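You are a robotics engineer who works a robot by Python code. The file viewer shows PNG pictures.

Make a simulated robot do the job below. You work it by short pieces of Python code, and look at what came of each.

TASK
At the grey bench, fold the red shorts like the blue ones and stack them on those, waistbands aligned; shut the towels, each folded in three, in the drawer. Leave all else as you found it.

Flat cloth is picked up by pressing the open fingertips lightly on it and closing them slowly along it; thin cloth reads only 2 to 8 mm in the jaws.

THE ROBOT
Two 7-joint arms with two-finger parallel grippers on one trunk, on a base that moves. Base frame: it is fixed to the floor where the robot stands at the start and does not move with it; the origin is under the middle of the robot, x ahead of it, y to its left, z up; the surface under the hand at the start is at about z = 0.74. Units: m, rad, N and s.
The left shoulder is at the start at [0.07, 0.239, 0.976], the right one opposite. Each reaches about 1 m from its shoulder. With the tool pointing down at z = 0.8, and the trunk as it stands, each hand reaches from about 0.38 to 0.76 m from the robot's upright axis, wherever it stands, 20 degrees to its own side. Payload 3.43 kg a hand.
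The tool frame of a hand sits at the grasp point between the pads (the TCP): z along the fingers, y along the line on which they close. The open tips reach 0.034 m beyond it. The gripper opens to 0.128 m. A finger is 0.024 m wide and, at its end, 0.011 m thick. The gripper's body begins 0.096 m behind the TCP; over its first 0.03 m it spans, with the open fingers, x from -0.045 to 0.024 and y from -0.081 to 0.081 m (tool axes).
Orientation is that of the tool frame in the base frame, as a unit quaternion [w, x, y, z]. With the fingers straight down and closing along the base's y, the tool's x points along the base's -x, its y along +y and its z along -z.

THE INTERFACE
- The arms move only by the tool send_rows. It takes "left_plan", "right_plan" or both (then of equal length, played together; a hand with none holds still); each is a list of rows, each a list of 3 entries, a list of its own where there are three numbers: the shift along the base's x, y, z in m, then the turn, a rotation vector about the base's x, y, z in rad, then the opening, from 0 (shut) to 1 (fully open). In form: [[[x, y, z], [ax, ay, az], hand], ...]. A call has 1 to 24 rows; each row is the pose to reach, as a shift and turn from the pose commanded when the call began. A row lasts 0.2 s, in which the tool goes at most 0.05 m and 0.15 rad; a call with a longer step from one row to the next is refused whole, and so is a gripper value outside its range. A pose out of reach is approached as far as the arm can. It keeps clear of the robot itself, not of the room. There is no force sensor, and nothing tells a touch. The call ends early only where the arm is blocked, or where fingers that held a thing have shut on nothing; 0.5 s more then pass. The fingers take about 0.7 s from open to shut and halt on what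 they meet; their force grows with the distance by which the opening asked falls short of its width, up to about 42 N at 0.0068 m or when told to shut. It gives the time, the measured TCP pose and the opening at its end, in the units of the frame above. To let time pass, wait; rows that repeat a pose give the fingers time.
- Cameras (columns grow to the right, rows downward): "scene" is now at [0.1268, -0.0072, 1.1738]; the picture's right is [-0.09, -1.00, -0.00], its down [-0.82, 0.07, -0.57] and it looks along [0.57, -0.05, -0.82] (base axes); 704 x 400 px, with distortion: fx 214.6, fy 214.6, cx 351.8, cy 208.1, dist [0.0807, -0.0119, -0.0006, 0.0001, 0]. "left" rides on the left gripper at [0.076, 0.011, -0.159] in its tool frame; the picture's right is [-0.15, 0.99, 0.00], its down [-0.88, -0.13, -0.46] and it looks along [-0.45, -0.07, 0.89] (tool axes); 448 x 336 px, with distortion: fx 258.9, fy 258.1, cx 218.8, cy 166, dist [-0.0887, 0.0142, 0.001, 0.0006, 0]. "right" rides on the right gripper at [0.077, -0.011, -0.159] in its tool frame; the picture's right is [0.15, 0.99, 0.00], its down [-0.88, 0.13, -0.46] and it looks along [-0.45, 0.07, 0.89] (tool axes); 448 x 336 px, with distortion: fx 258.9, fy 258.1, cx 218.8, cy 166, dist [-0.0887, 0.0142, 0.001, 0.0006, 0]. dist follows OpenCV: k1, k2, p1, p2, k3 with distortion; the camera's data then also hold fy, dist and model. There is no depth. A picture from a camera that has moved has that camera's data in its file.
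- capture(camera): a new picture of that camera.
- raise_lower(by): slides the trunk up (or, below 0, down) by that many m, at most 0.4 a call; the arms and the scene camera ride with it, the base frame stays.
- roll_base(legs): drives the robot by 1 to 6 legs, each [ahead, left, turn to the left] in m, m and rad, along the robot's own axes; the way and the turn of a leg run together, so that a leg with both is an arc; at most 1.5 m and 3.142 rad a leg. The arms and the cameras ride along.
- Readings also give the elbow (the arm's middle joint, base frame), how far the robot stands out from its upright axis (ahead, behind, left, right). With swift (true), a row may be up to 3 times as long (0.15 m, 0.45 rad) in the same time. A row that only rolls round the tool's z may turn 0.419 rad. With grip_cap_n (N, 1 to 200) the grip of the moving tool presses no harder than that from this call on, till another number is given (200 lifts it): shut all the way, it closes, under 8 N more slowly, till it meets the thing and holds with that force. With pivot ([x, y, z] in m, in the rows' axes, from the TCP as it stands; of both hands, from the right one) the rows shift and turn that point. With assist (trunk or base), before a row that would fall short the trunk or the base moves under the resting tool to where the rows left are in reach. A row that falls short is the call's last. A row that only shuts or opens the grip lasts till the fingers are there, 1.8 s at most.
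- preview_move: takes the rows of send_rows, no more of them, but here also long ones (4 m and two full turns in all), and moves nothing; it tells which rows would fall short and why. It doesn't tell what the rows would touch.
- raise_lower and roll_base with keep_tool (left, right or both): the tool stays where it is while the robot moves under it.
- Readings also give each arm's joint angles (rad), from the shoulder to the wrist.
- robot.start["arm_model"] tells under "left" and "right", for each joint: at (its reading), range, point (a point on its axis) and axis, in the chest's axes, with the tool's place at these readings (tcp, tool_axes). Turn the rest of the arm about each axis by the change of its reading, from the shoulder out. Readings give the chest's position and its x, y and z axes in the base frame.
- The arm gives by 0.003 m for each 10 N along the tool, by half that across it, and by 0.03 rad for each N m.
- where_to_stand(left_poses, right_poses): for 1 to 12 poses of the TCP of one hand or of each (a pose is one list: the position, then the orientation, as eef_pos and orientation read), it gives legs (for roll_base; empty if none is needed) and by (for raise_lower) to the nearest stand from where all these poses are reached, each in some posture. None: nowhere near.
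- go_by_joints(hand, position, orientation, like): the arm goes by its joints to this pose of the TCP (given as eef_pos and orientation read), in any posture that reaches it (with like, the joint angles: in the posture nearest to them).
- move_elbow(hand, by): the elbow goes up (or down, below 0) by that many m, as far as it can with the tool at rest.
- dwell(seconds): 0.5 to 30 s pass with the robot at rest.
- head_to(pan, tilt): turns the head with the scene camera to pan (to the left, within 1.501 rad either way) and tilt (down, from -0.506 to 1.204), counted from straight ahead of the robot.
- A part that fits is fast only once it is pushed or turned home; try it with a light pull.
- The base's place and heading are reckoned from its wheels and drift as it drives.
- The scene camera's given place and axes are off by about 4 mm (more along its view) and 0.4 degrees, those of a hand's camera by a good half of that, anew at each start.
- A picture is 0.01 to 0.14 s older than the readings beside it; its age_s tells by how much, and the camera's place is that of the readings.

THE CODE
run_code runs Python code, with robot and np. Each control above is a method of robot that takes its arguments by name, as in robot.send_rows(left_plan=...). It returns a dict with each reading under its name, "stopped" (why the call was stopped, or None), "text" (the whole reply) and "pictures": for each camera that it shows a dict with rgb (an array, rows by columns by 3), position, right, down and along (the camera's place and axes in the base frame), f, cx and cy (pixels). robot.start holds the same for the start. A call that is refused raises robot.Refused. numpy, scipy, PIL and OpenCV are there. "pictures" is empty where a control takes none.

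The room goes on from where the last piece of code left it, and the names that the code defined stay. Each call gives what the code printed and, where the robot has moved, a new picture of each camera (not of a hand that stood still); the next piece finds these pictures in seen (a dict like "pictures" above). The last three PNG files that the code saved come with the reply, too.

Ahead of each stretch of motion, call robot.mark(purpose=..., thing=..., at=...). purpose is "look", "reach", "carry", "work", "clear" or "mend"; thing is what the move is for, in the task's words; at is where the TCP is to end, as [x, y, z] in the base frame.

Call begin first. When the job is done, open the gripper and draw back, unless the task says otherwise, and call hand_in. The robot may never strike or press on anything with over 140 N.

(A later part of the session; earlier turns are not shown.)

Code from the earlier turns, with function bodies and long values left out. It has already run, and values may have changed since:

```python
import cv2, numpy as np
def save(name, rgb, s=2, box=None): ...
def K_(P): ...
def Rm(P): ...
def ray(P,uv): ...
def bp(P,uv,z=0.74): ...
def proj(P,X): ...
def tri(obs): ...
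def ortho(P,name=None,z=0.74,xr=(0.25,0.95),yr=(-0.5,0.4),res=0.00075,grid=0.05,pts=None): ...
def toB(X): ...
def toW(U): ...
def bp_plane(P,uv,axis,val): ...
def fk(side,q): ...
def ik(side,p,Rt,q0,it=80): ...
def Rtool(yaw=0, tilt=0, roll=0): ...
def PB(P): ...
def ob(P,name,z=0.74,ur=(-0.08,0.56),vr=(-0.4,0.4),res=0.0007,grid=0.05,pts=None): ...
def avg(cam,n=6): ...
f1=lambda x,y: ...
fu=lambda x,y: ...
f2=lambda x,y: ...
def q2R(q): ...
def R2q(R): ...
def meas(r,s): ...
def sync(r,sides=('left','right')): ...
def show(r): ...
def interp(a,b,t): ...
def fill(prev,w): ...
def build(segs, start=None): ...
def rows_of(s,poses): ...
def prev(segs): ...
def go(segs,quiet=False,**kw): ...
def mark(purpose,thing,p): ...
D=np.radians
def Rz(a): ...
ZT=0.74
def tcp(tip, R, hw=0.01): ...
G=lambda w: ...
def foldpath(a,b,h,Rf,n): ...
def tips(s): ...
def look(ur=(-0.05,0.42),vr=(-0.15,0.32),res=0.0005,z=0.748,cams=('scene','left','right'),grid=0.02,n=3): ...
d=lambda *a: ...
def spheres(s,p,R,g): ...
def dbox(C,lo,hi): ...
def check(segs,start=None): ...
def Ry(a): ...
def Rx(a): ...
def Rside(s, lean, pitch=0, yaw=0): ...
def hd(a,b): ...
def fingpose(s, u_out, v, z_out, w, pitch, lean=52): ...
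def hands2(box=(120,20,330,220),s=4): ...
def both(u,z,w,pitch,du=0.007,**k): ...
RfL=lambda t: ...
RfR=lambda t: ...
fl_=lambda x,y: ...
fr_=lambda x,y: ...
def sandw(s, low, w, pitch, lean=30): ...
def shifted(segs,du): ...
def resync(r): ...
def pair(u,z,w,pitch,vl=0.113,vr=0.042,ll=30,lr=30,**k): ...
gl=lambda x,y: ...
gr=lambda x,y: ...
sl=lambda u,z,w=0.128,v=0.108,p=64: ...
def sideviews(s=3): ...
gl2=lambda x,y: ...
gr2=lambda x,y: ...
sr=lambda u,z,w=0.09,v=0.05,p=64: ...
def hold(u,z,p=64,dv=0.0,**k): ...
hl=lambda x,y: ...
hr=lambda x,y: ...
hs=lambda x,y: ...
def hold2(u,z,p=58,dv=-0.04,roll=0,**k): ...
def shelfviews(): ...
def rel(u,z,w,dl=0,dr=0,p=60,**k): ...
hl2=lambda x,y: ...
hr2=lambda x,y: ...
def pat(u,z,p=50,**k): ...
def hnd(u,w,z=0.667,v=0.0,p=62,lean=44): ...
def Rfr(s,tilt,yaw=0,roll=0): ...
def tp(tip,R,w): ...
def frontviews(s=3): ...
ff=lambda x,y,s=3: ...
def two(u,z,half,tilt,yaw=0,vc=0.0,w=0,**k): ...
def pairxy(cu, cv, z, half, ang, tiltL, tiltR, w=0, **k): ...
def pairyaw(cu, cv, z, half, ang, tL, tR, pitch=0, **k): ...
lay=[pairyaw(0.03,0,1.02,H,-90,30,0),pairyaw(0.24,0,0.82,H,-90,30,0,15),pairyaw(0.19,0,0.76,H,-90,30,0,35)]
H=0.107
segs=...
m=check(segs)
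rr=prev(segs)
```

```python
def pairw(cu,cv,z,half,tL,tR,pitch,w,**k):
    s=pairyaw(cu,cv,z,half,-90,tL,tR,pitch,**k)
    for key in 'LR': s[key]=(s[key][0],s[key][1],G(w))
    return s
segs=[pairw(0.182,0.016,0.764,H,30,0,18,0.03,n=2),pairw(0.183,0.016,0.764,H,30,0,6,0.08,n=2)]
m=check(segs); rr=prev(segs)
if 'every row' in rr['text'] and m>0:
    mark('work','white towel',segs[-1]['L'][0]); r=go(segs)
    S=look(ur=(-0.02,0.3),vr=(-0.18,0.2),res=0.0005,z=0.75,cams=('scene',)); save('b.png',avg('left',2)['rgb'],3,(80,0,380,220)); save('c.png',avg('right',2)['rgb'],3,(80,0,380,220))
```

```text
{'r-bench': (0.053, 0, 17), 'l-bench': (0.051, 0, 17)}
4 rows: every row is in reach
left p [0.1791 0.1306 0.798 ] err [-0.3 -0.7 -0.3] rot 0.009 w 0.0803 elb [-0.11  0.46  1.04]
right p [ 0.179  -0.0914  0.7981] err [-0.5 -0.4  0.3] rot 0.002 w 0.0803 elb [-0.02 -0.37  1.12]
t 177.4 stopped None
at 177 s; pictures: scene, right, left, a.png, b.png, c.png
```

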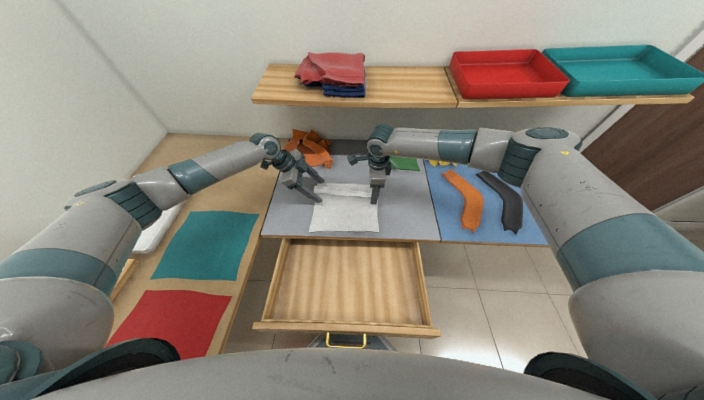

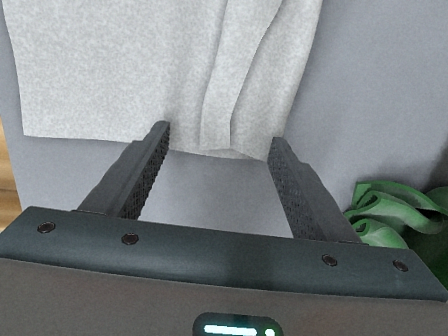

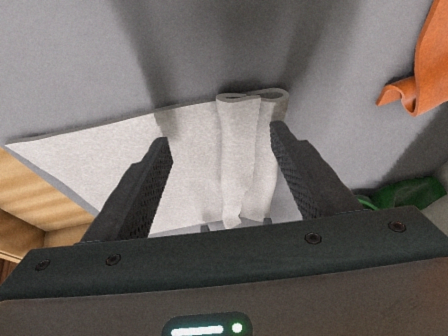

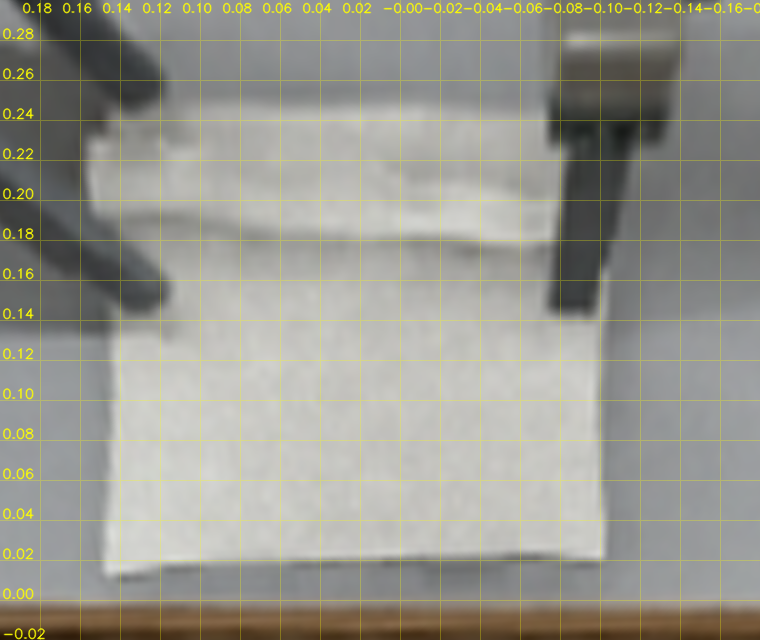

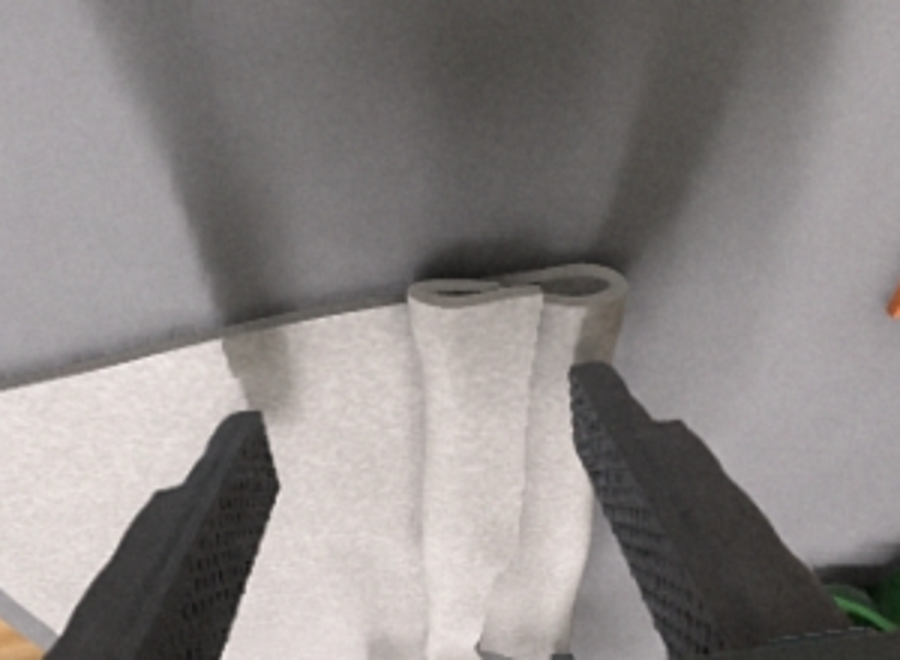

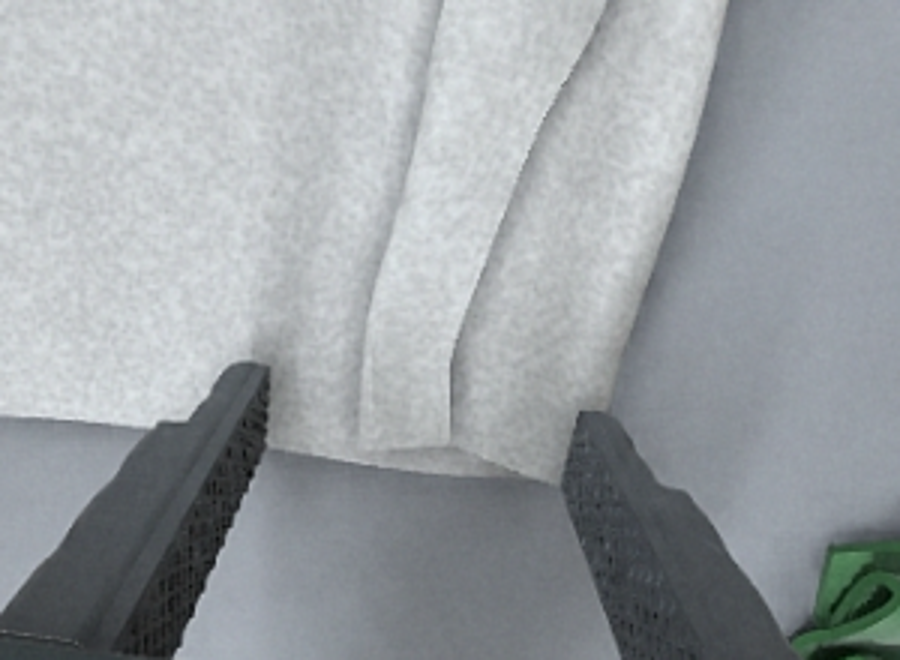

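```python
Lh=avg('left',2); Rh=avg('right',2)
c3=lambda x,y:(80+x/3-.5,y/3-.5)
print('L apex',bp_plane(Lh,c3(627,285),2,0.747),'flap edge',bp_plane(Lh,c3(540,297),2,0.754),bp_plane(Lh,c3(522,500),2,0.754),'apex inner',bp_plane(Lh,c3(590,500),2,0.75),'loop',bp_plane(Lh,c3(408,295),2,0.752))
print('R apex',bp_plane(Rh,c3(615,390),2,0.747),bp_plane(Rh,c3(660,250),2,0.747),bp_plane(Rh,c3(725,0),2,0.747),'flap edge',bp_plane(Rh,c3(450,440),2,0.756),bp_plane(Rh,c3(480,270),2,0.756),bp_plane(Rh,c3(600,10),2,0.756))
```

```text
L apex [0.2463 0.1278 0.747 ] flap edge [0.2201 0.1368 0.754 ] [0.2143 0.0413 0.754 ] apex inner [0.2415 0.0242 0.75  ] loop [0.1871 0.145  0.752 ]
R apex [ 0.242  -0.0807  0.747 ] [ 0.244  -0.0394  0.747 ] [0.2438 0.0226 0.747 ] flap edge [ 0.1939 -0.0982  0.756 ] [ 0.1936 -0.0502  0.756 ] [0.2104 0.0131 0.756 ]
at 177 s; pictures: none, as the robot has not moved
```

```python
def upair(uc,vl,vr,z,w,pitch=0,lean=10,**k):
    # both hands closing along u; uc,z: middle between the tips
    out=dict(k)
    for key,v,t in (('L',vl,lean),('R',vr,-lean)):
        R=Ry(D(-pitch))@Rz(D(-90))@Rtool(0,D(t))
        out[key]=(d(uc,v,z)-0.034*R[:,2],R,G(w))
    return out
VL,VR=0.098,-0.066
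segs=[upair(0.21,0.112,-0.08,0.785,0.05,3,18,n=2),upair(0.238,VL,VR,0.772,0.028,-3,n=2),upair(0.238,VL,VR,ZT+0.0045,0.028,-3,n=3)]
m=check(segs); rr=prev(segs)
if 'every row' in rr['text'] and m>0:
    mark('reach','white towel',segs[-1]['L'][0]); r=go(segs); hands2((130,40,320,200))
```

```text
{'r-shelf': (-0.005, 4, 0), 'r-bench': (0.043, 7, 20), 'l-shelf': (-0.005, 4, 0), 'l-bench': (0.043, 7, 20)}
8 rows: every row is in reach
at 177 s; pictures: scene
```

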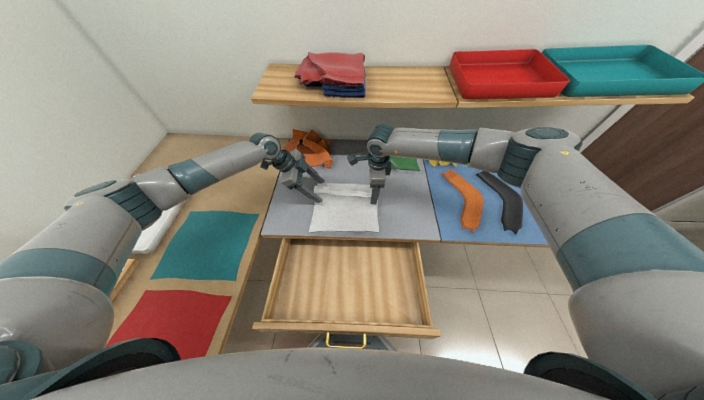

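```python
segs=[upair(0.21,0.112,-0.08,0.785,0.05,4,22,n=2),upair(0.238,VL,VR,0.772,0.028,1,16,n=2),upair(0.238,VL,VR,ZT+0.006,0.028,0,14,n=3)]
m=check(segs); rr=prev(segs)
if 'every row' in rr['text'] and m>0:
    mark('reach','white towel',segs[-1]['L'][0]); r=go(segs); hands2((130,40,320,200))
```

```text
{'r-shelf': (0.014, 4, 0), 'r-bench': (0.045, 7, 17), 'l-shelf': (0.014, 4, 0), 'l-bench': (0.045, 7, 17)}
8 rows: every row is in reach
left p [0.2378 0.1055 0.7827] err [-0.2 -0.7  3.7] rot 0.008 w 0.0282 elb [-0.04  0.35  1.07]
right p [ 0.2381 -0.0748  0.7851] err [ 0.1 -0.5  6.1] rot 0.007 w 0.0284 elb [-0.02 -0.34  1.1 ]
t 179.5 stopped None
at 179 s; pictures: scene, right, left, a.png, b.png
```

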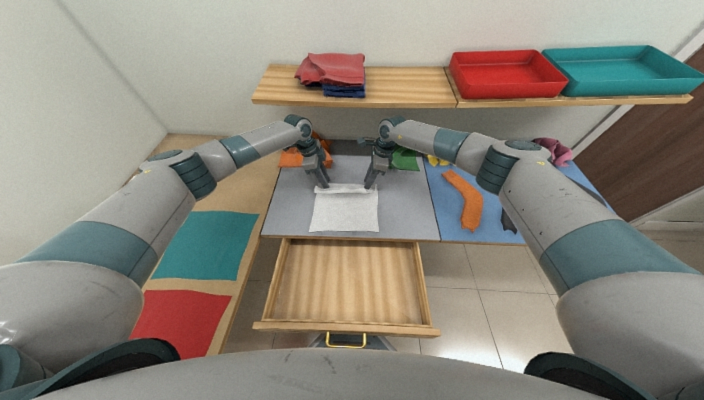

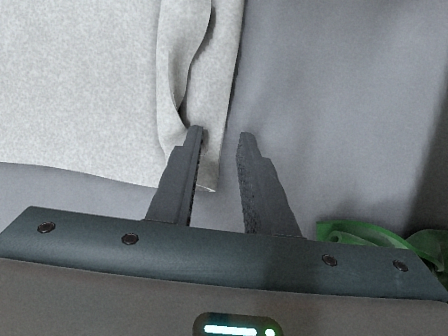

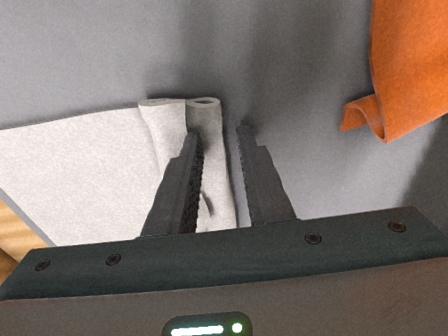

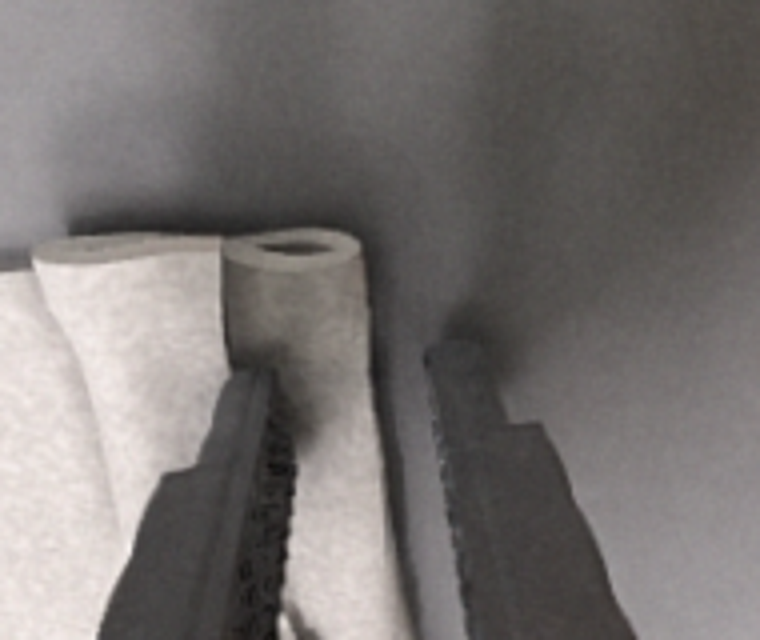

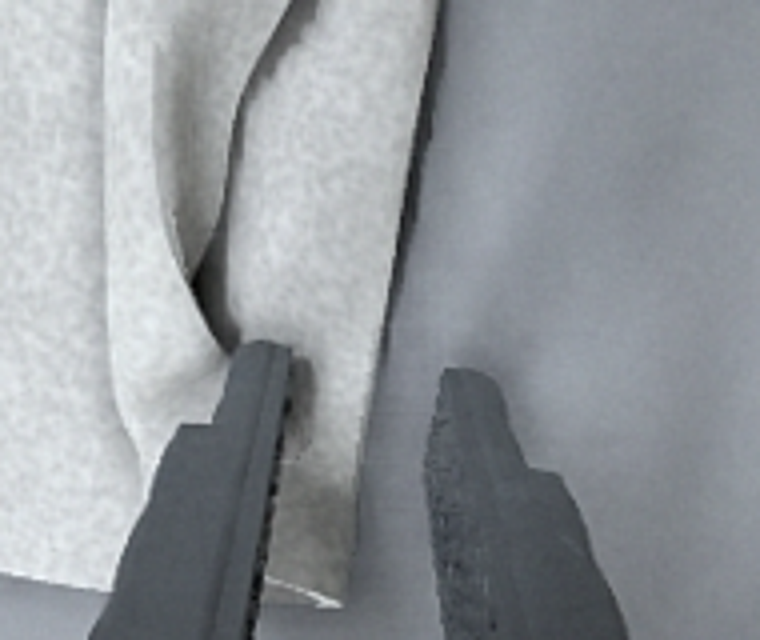

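```python
def comb(ufar,zfar,w,dz,lean=14,vl=VL,vr=VR,**k):
    # far finger's inner edge fixed at ufar; near finger dz higher
    p=-np.degrees(np.arcsin(min(0.3,dz/(w+0.011))))
    return upair(ufar-w/2*np.cos(D(p)),vl,vr,zfar+w/2*np.sin(D(-p)),w,p,lean,**k)
segs=[upair(0.237,VL,VR,ZT+0.022,0.024,0,14,n=1),upair(0.226,VL,VR,ZT+0.022,0.002,0,14,n=2),upair(0.226,VL,VR,ZT+0.0085,0.002,0,14,n=2),
      comb(0.227,ZT+0.008,0.025,0.002,n=2),comb(0.227,ZT+0.008,0.07,0.004,n=4),comb(0.227,ZT+0.008,0.10,0.005,n=3)]
m=check(segs); rr=prev(segs)
if 'every row' in rr['text'] and m>0:
    mark('mend','white towel',segs[-1]['L'][0]); r=go(segs)
    S=look(ur=(-0.02,0.3),vr=(-0.18,0.2),res=0.0005,z=0.75,cams=('scene',)); save('b.png',avg('left',2)['rgb'],3,(80,0,380,220)); save('c.png',avg('right',2)['rgb'],3,(80,0,380,220))
```

```text
{'r-shelf': (0.013, 0, 0), 'r-bench': (0.047, 13, 20), 'l-shelf': (0.013, 0, 0), 'l-bench': (0.047, 13, 20)}
14 rows: every row is in reach
left p [0.1786 0.1056 0.7833] err [ 0.  -0.7  0.1] rot 0.002 w 0.1003 elb [-0.06  0.39  1.07]
right p [ 0.1782 -0.0749  0.784 ] err [-0.3 -0.6  0.8] rot 0.009 w 0.1001 elb [-0.03 -0.38  1.09]
t 183.1 stopped None
at 183 s; pictures: scene, right, left, a.png, b.png, c.png
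```

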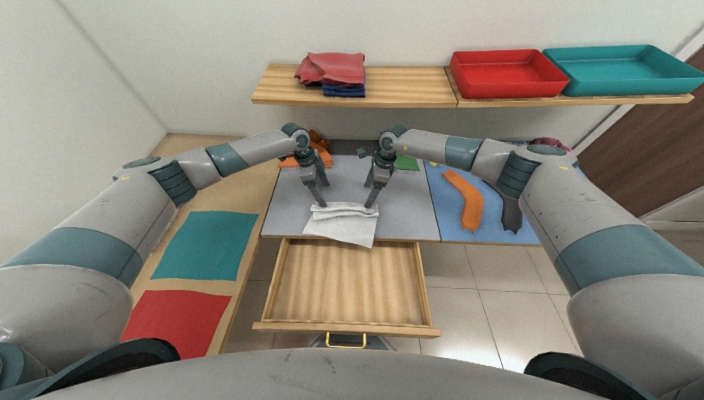

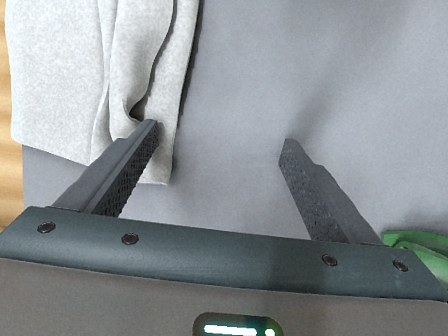

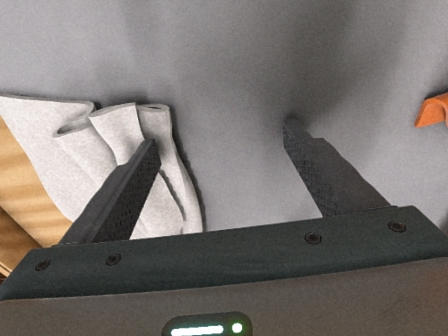

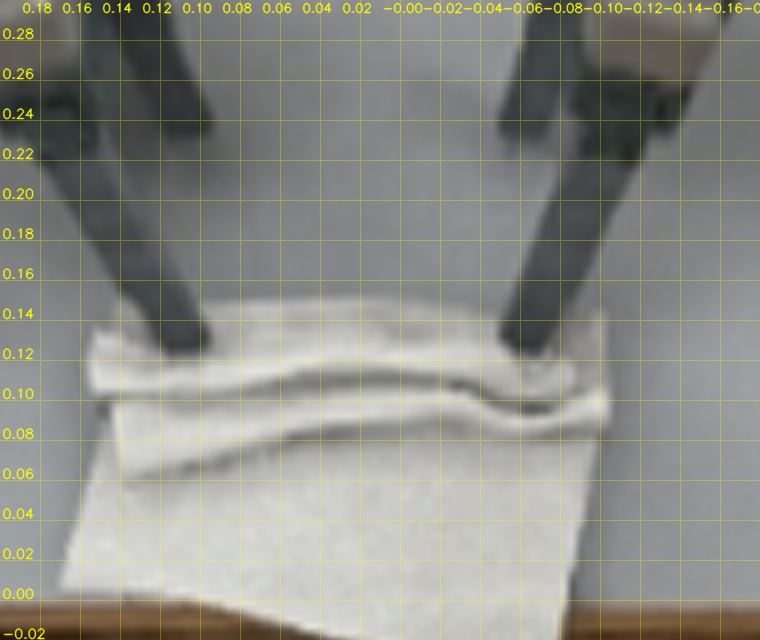

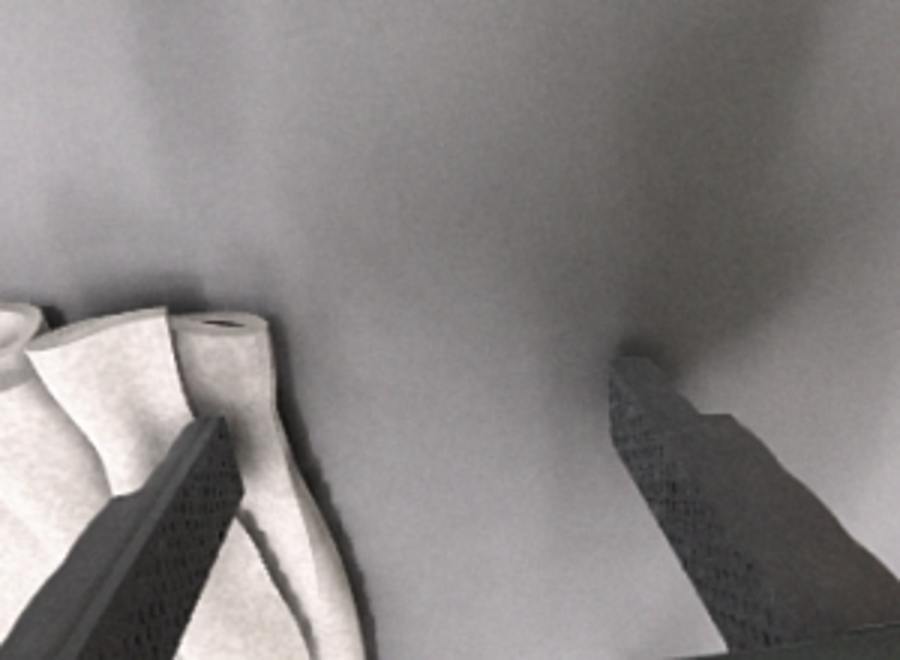

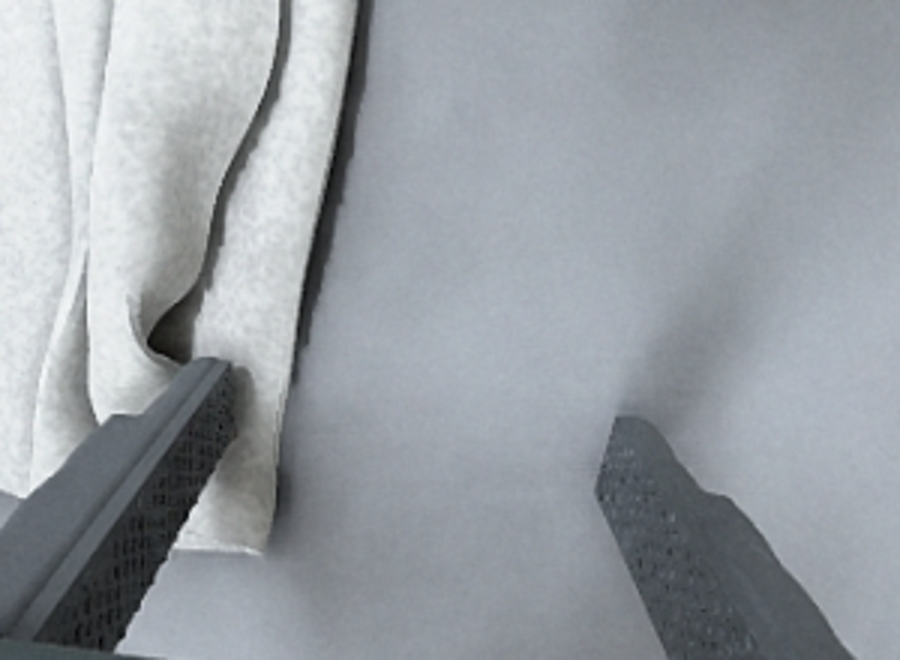

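```python
def nearfix(un,zn,w,p,lean=14,vl=VL,vr=VR,**k):
    # near finger's inner edge fixed at (un,zn)
    return upair(un+w/2*np.cos(D(p)),vl,vr,zn+w/2*np.sin(D(p)),w,p,lean,**k)
un=0.127
segs=[nearfix(un,ZT+0.0105,0.032,-6,n=3),nearfix(un,ZT+0.0095,0.02,-6,n=2),nearfix(un,ZT+0.0095,0.006,-3,n=3),dict(L=(None,None,0),R=(None,None,0))]
m=check(segs)
mark('reach','white towel',segs[2]['L'][0]); r=go(segs); hands2((130,40,320,200))
```

```text
{'r-bench': (0.045, 1, 20), 'l-bench': (0.045, 1, 20)}
left p [0.1317 0.1068 0.7833] err [-0.   0.5  1. ] rot 0.007 w 0.0037 elb [-0.08  0.42  1.06]
right p [ 0.1307 -0.0746  0.7848] err [-1.  -0.4  2.5] rot 0.006 w 0.0 elb [-0.04 -0.41  1.09]
t 185.6 stopped None
at 186 s; pictures: scene, right, left, a.png, b.png
```

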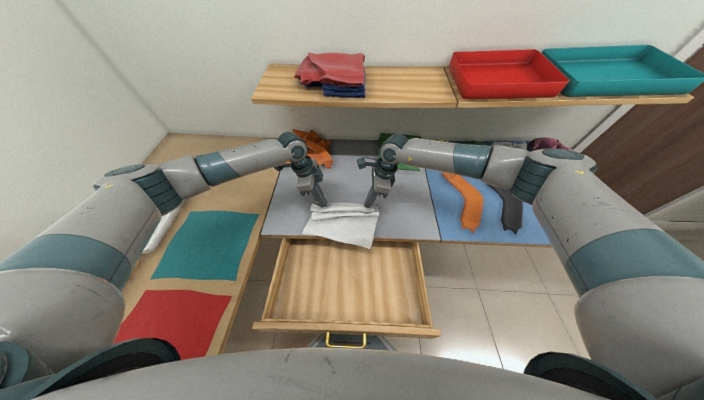

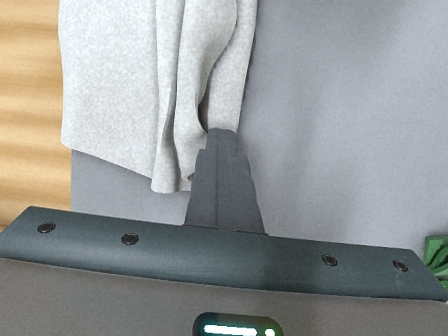

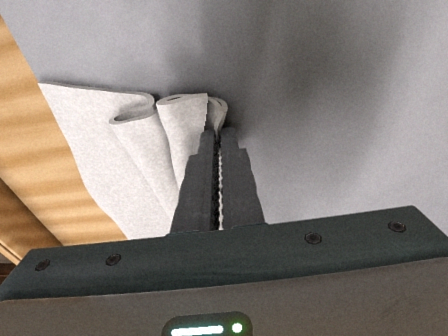

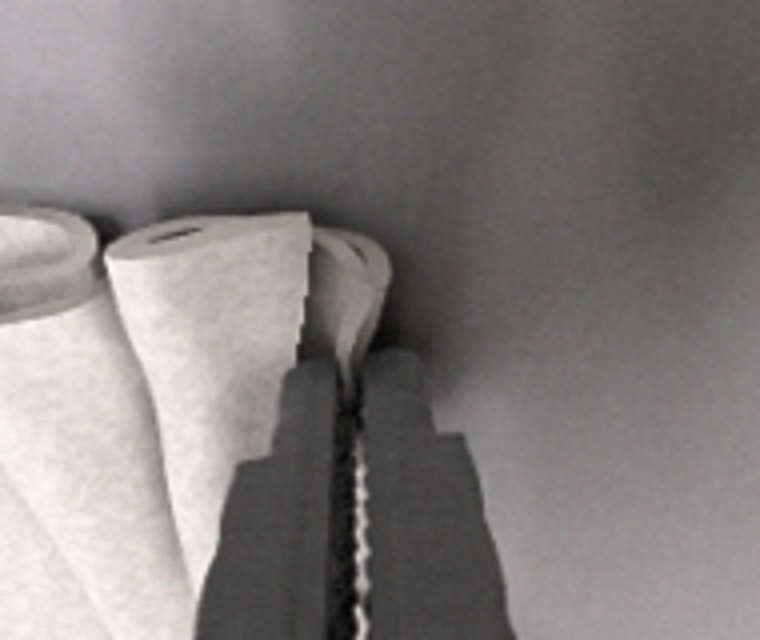

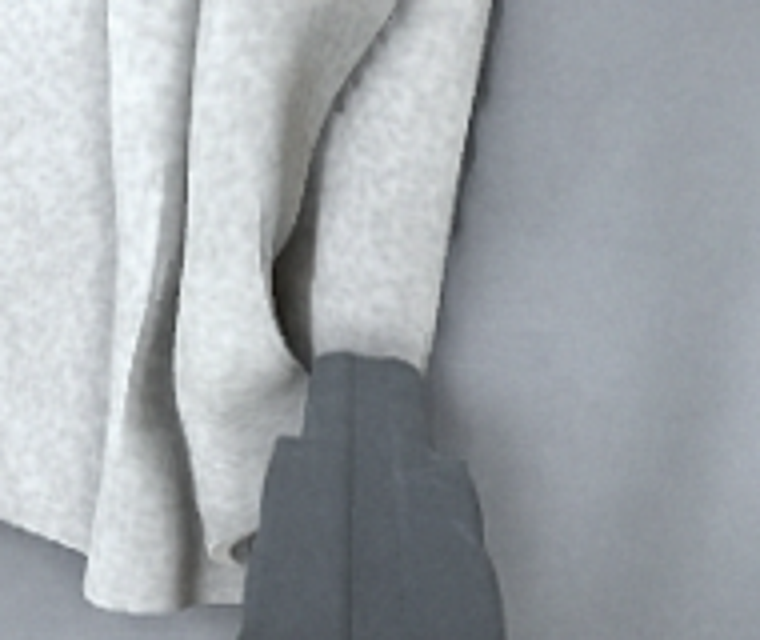

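```python
def R_only(sg): 
    sg=dict(sg); sg.pop('L'); return sg
segs=[R_only(nearfix(0.129,ZT+0.028,0.004,-3,n=2)),R_only(nearfix(0.129,ZT+0.03,0.028,-6,n=1))]
mark('mend','white towel',segs[-1]['R'][0]); r=go(segs)
Rh=avg('right',3); save('a.png',Rh['rgb'],4,(110,20,320,230)); ob(Rh,'b.png',z=0.75,ur=(0.04,0.2),vr=(-0.14,0.04),res=0.00025,grid=0.01,pts=tips('right'))
```

```text
left p [0.1319 0.1067 0.7832] err [0.2 0.5 0.9] rot 0.006 w 0.0037 elb [-0.08  0.42  1.06]
right p [ 0.1458 -0.0751  0.8015] err [-0.6 -0.9  0.2] rot 0.005 w 0.0277 elb [-0.03 -0.4   1.1 ]
t 187.0 stopped None
at 187 s; pictures: scene, right, a.png, b.png
```

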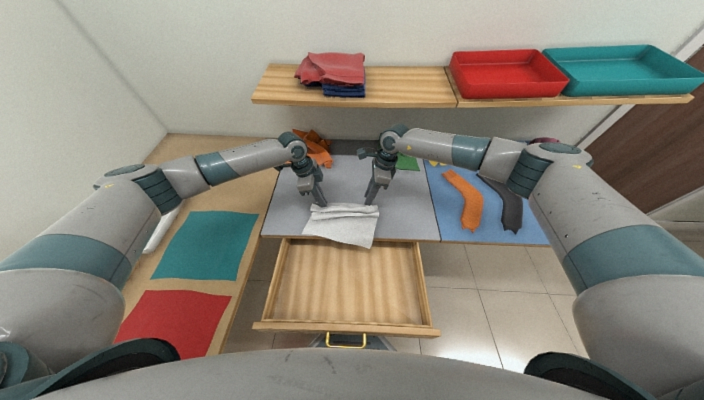

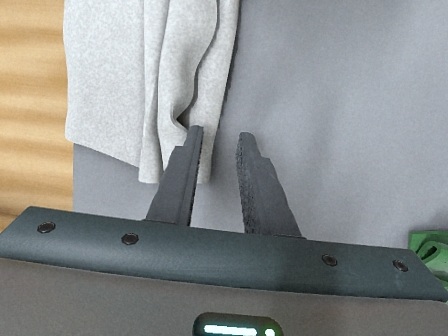

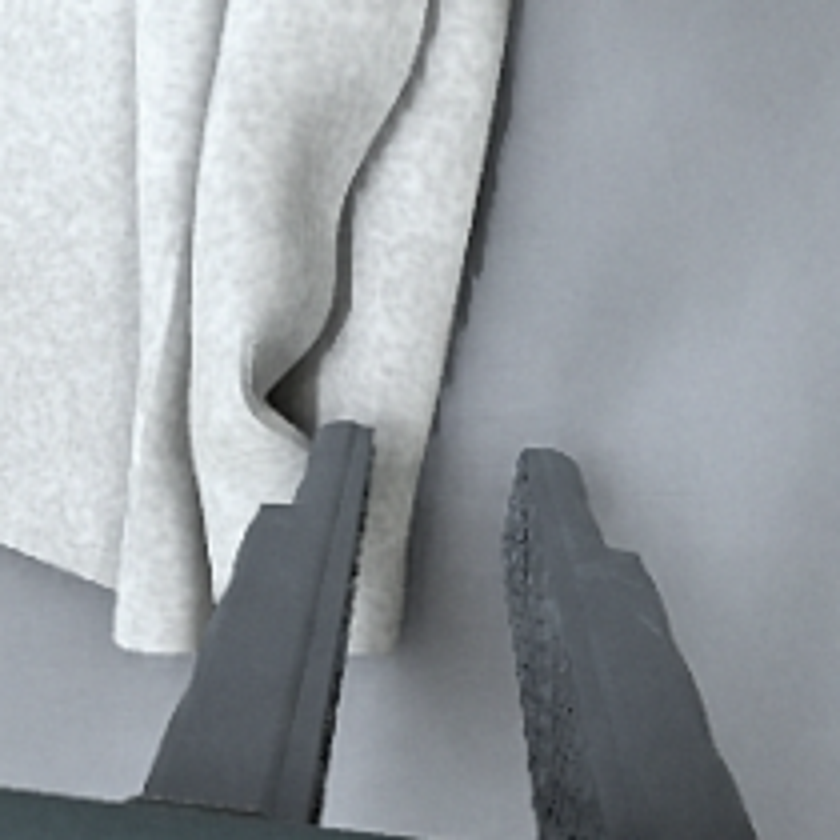

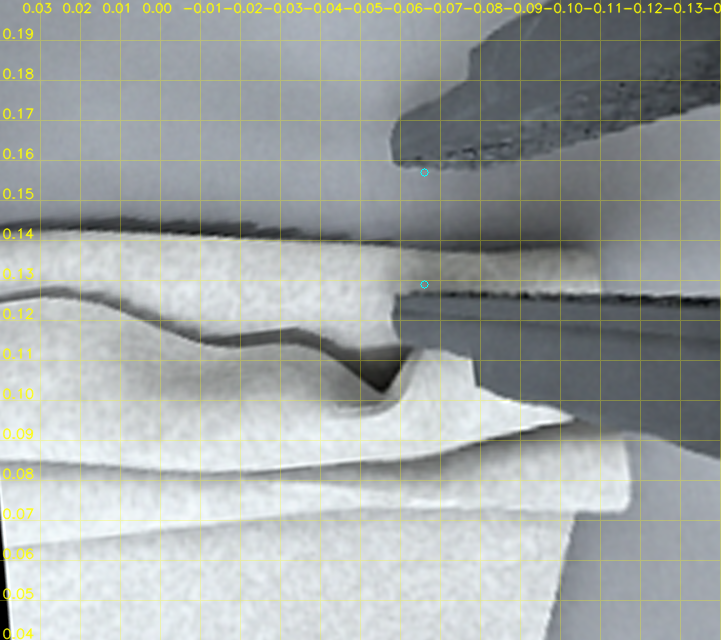

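```python
VR=-0.05
kw=dict(vl=VL,vr=VR)
segs=[R_only(nearfix(0.126,ZT+0.024,0.028,-6,n=1,**kw)),R_only(nearfix(0.123,ZT+0.0085,0.026,-6,n=2,**kw)),R_only(nearfix(0.123,ZT+0.0075,0.014,-7,n=2,**kw)),R_only(nearfix(0.123,ZT+0.0075,0.005,-5,n=2,**kw)),dict(R=(None,None,0))]
mark('mend','white towel',segs[-2]['R'][0]); r=go(segs); hands2((130,40,320,200))
```

```text
left p [0.1318 0.1068 0.7832] err [0.1 0.6 0.9] rot 0.007 w 0.0037 elb [-0.08  0.42  1.06]
right p [ 0.1284 -0.0581  0.7826] err [0.  0.1 2.5] rot 0.003 w 0.0 elb [-0.03 -0.39  1.09]
t 189.3 stopped None
at 189 s; pictures: scene, right, a.png, b.png
```

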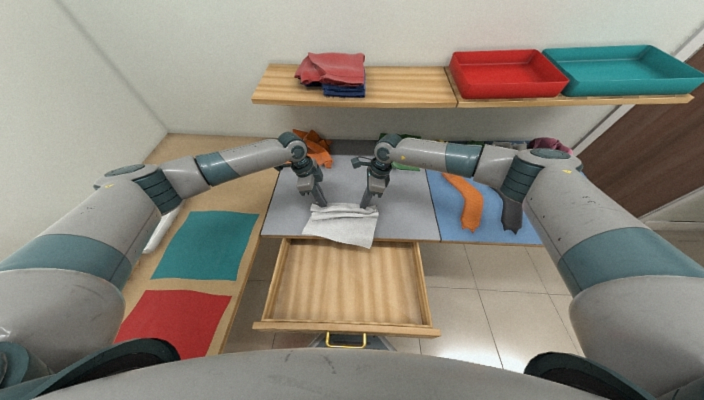

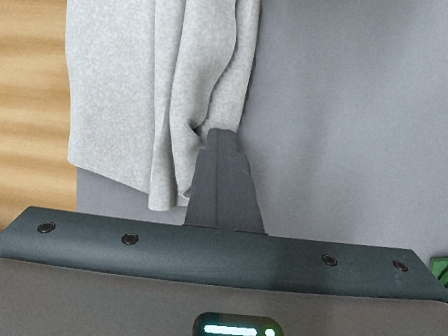

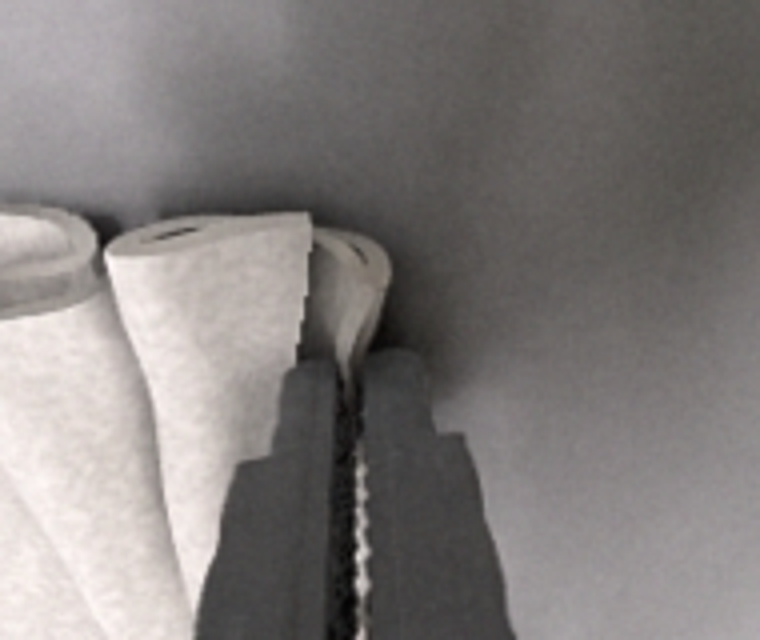

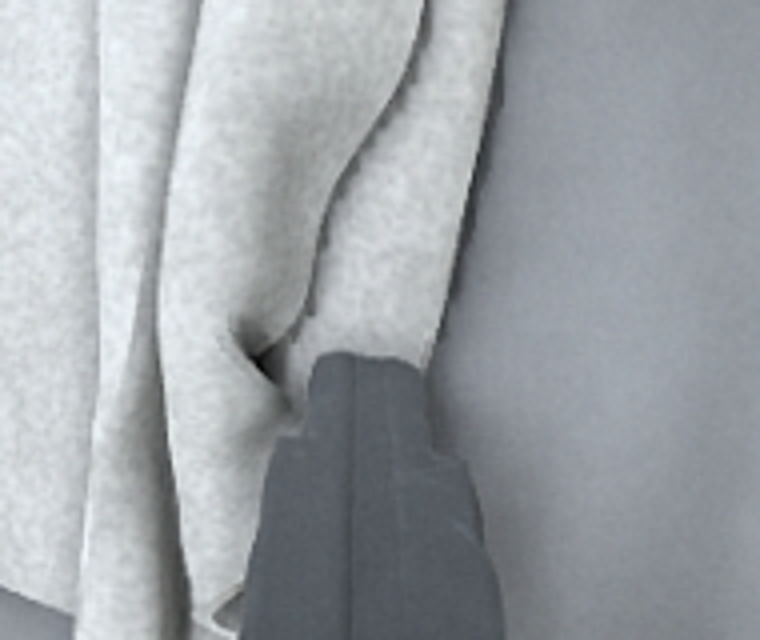

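```python
VR=-0.092; kw=dict(vl=VL,vr=VR)
segs=[R_only(nearfix(0.125,ZT+0.035,0.004,-5,n=2,vl=VL,vr=-0.055)),R_only(nearfix(0.114,ZT+0.04,0.036,-8,n=2,**kw))]
mark('mend','white towel',segs[-1]['R'][0]); r=go(segs)
Rh=avg('right',3); save('a.png',Rh['rgb'],4,(110,20,320,230)); ob(Rh,'b.png',z=0.75,ur=(0.04,0.2),vr=(-0.14,0.04),res=0.00025,grid=0.01,pts=tips('right'))
save('c.png',avg('scene',6)['rgb'],12,(300,190,390,255))
```

```text
left p [0.1319 0.1067 0.7832] err [0.2 0.5 0.9] rot 0.007 w 0.0037 elb [-0.08  0.42  1.06]
right p [ 0.1356 -0.1013  0.8108] err [-0.9 -1.1  0.6] rot 0.003 w 0.0359 elb [-0.04 -0.42  1.11]
t 190.7 stopped None
at 191 s; pictures: scene, right, a.png, b.png, c.png
```

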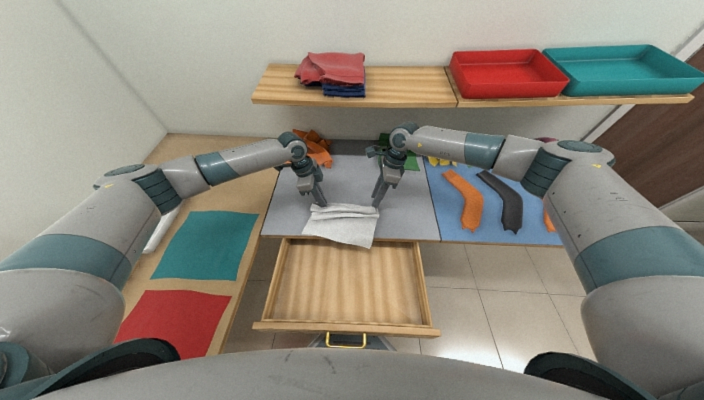

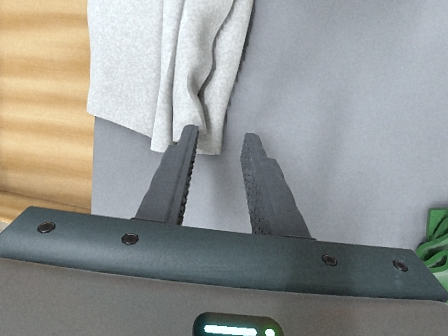

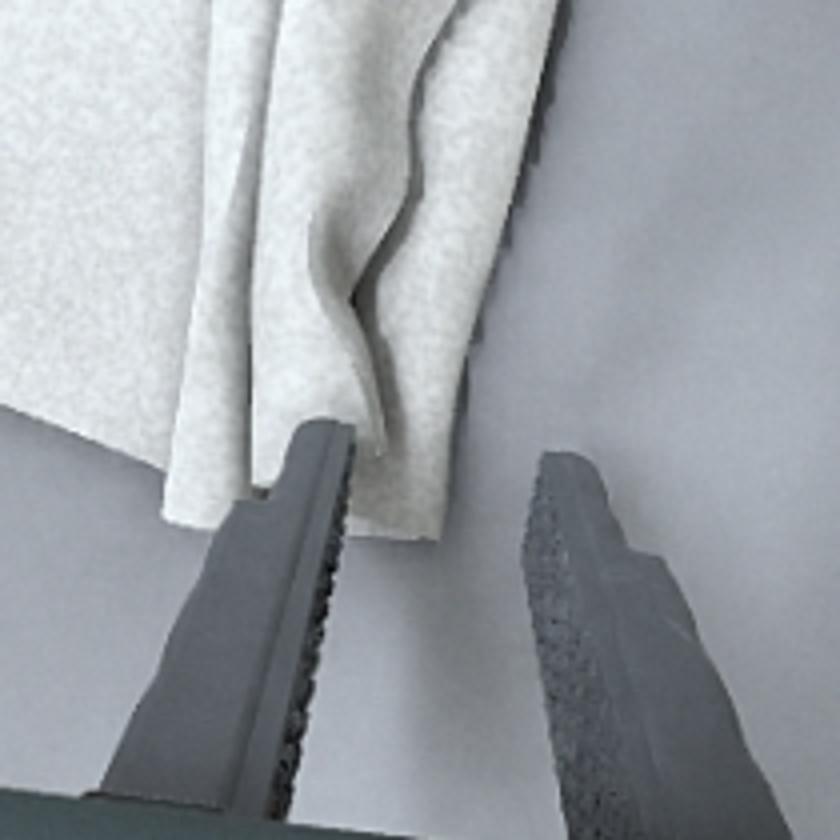

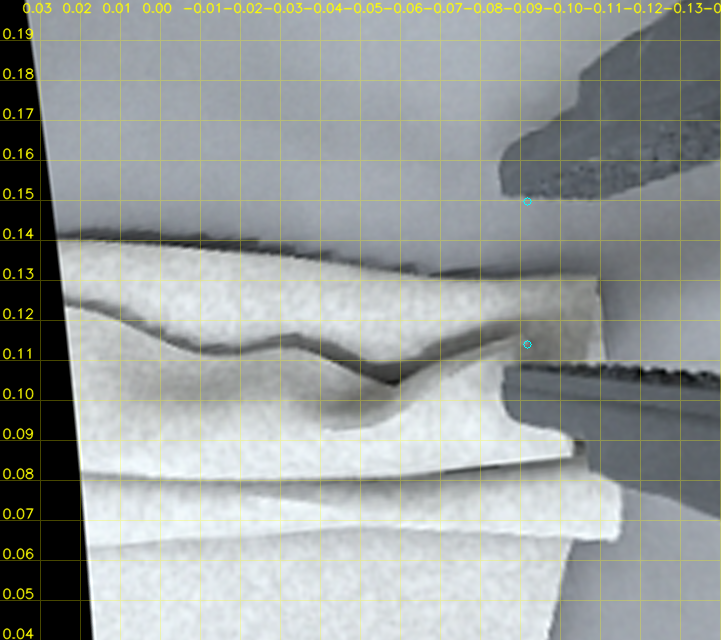

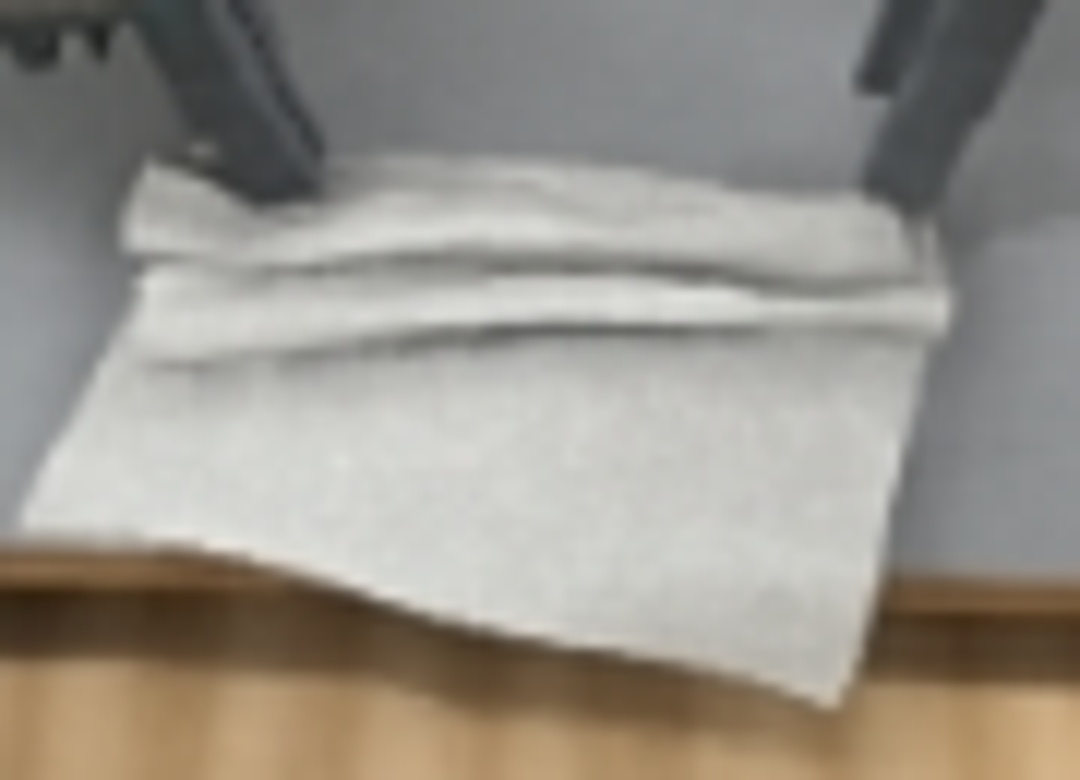

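```python
S=avg('scene',4); Lh=avg('left',3); Rh=avg('right',3)
save('a.png',S['rgb'],2)
save('b.png',Lh['rgb'],2.5); save('c.png',Rh['rgb'],2.5)
```

```text
at 191 s; pictures: a.png, b.png, c.png
```

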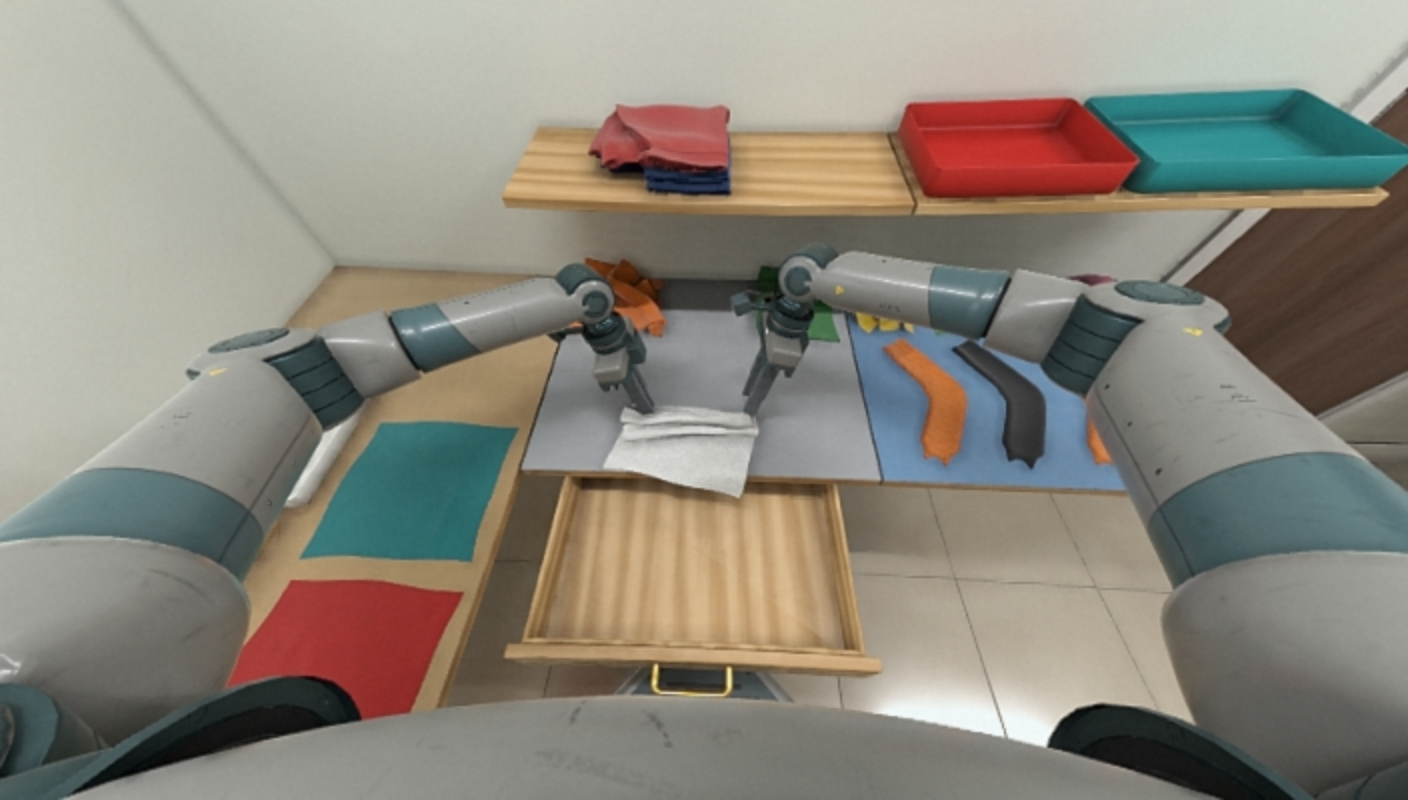

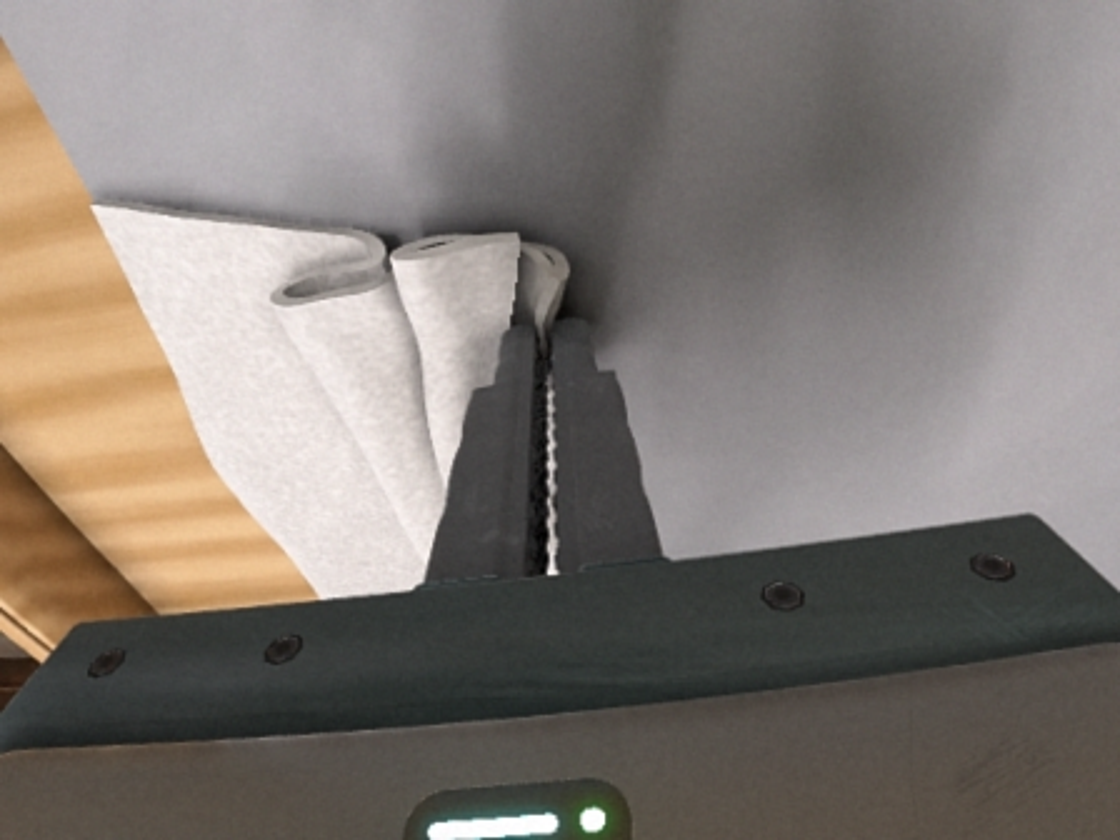

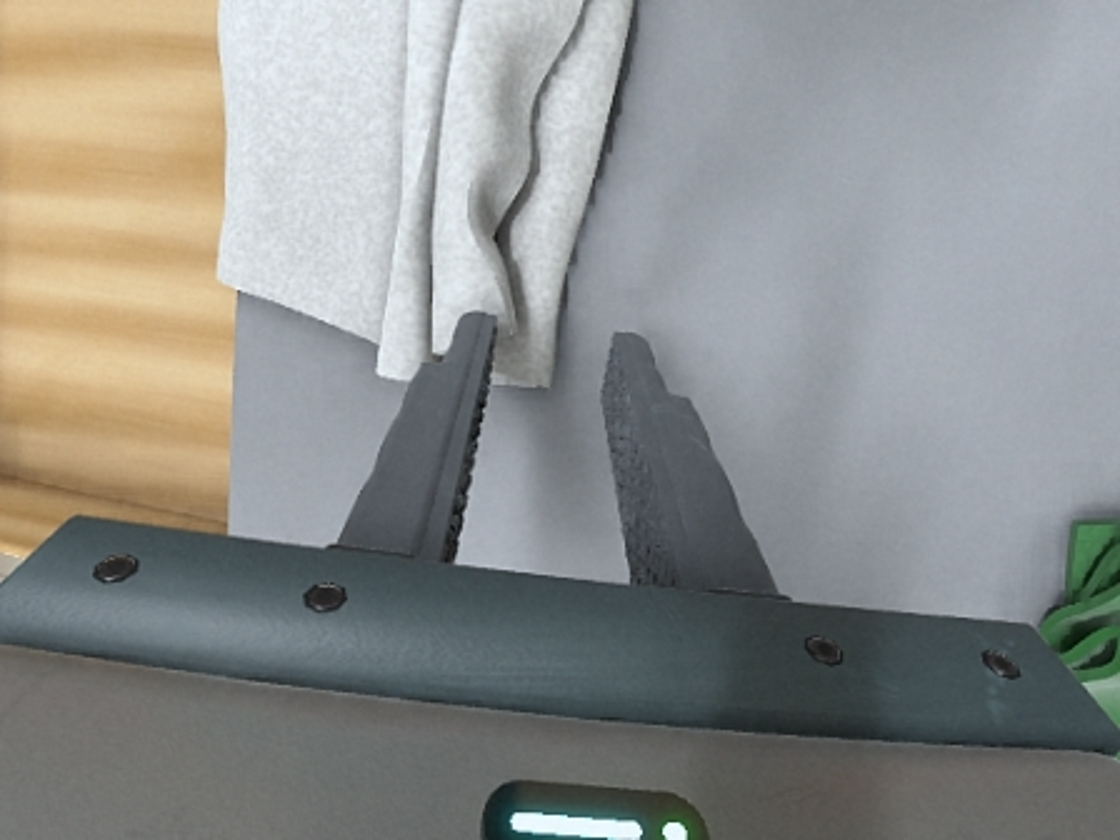

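```python
ob(Rh,'a.png',z=0.747,ur=(0.03,0.18),vr=(-0.15,0.0),res=0.0002,grid=0.01)
ob(S,'b.png',z=0.747,ur=(-0.08,0.22),vr=(-0.16,0.22),res=0.0004,grid=0.02)
save('c.png',Rh['rgb'],6,(130,40,270,180))
print(tips('right'))
```

```text
[array([ 0.114, -0.092,  0.78 ]), array([ 0.1496, -0.092 ,  0.775 ])]
at 191 s; pictures: a.png, b.png, c.png
```

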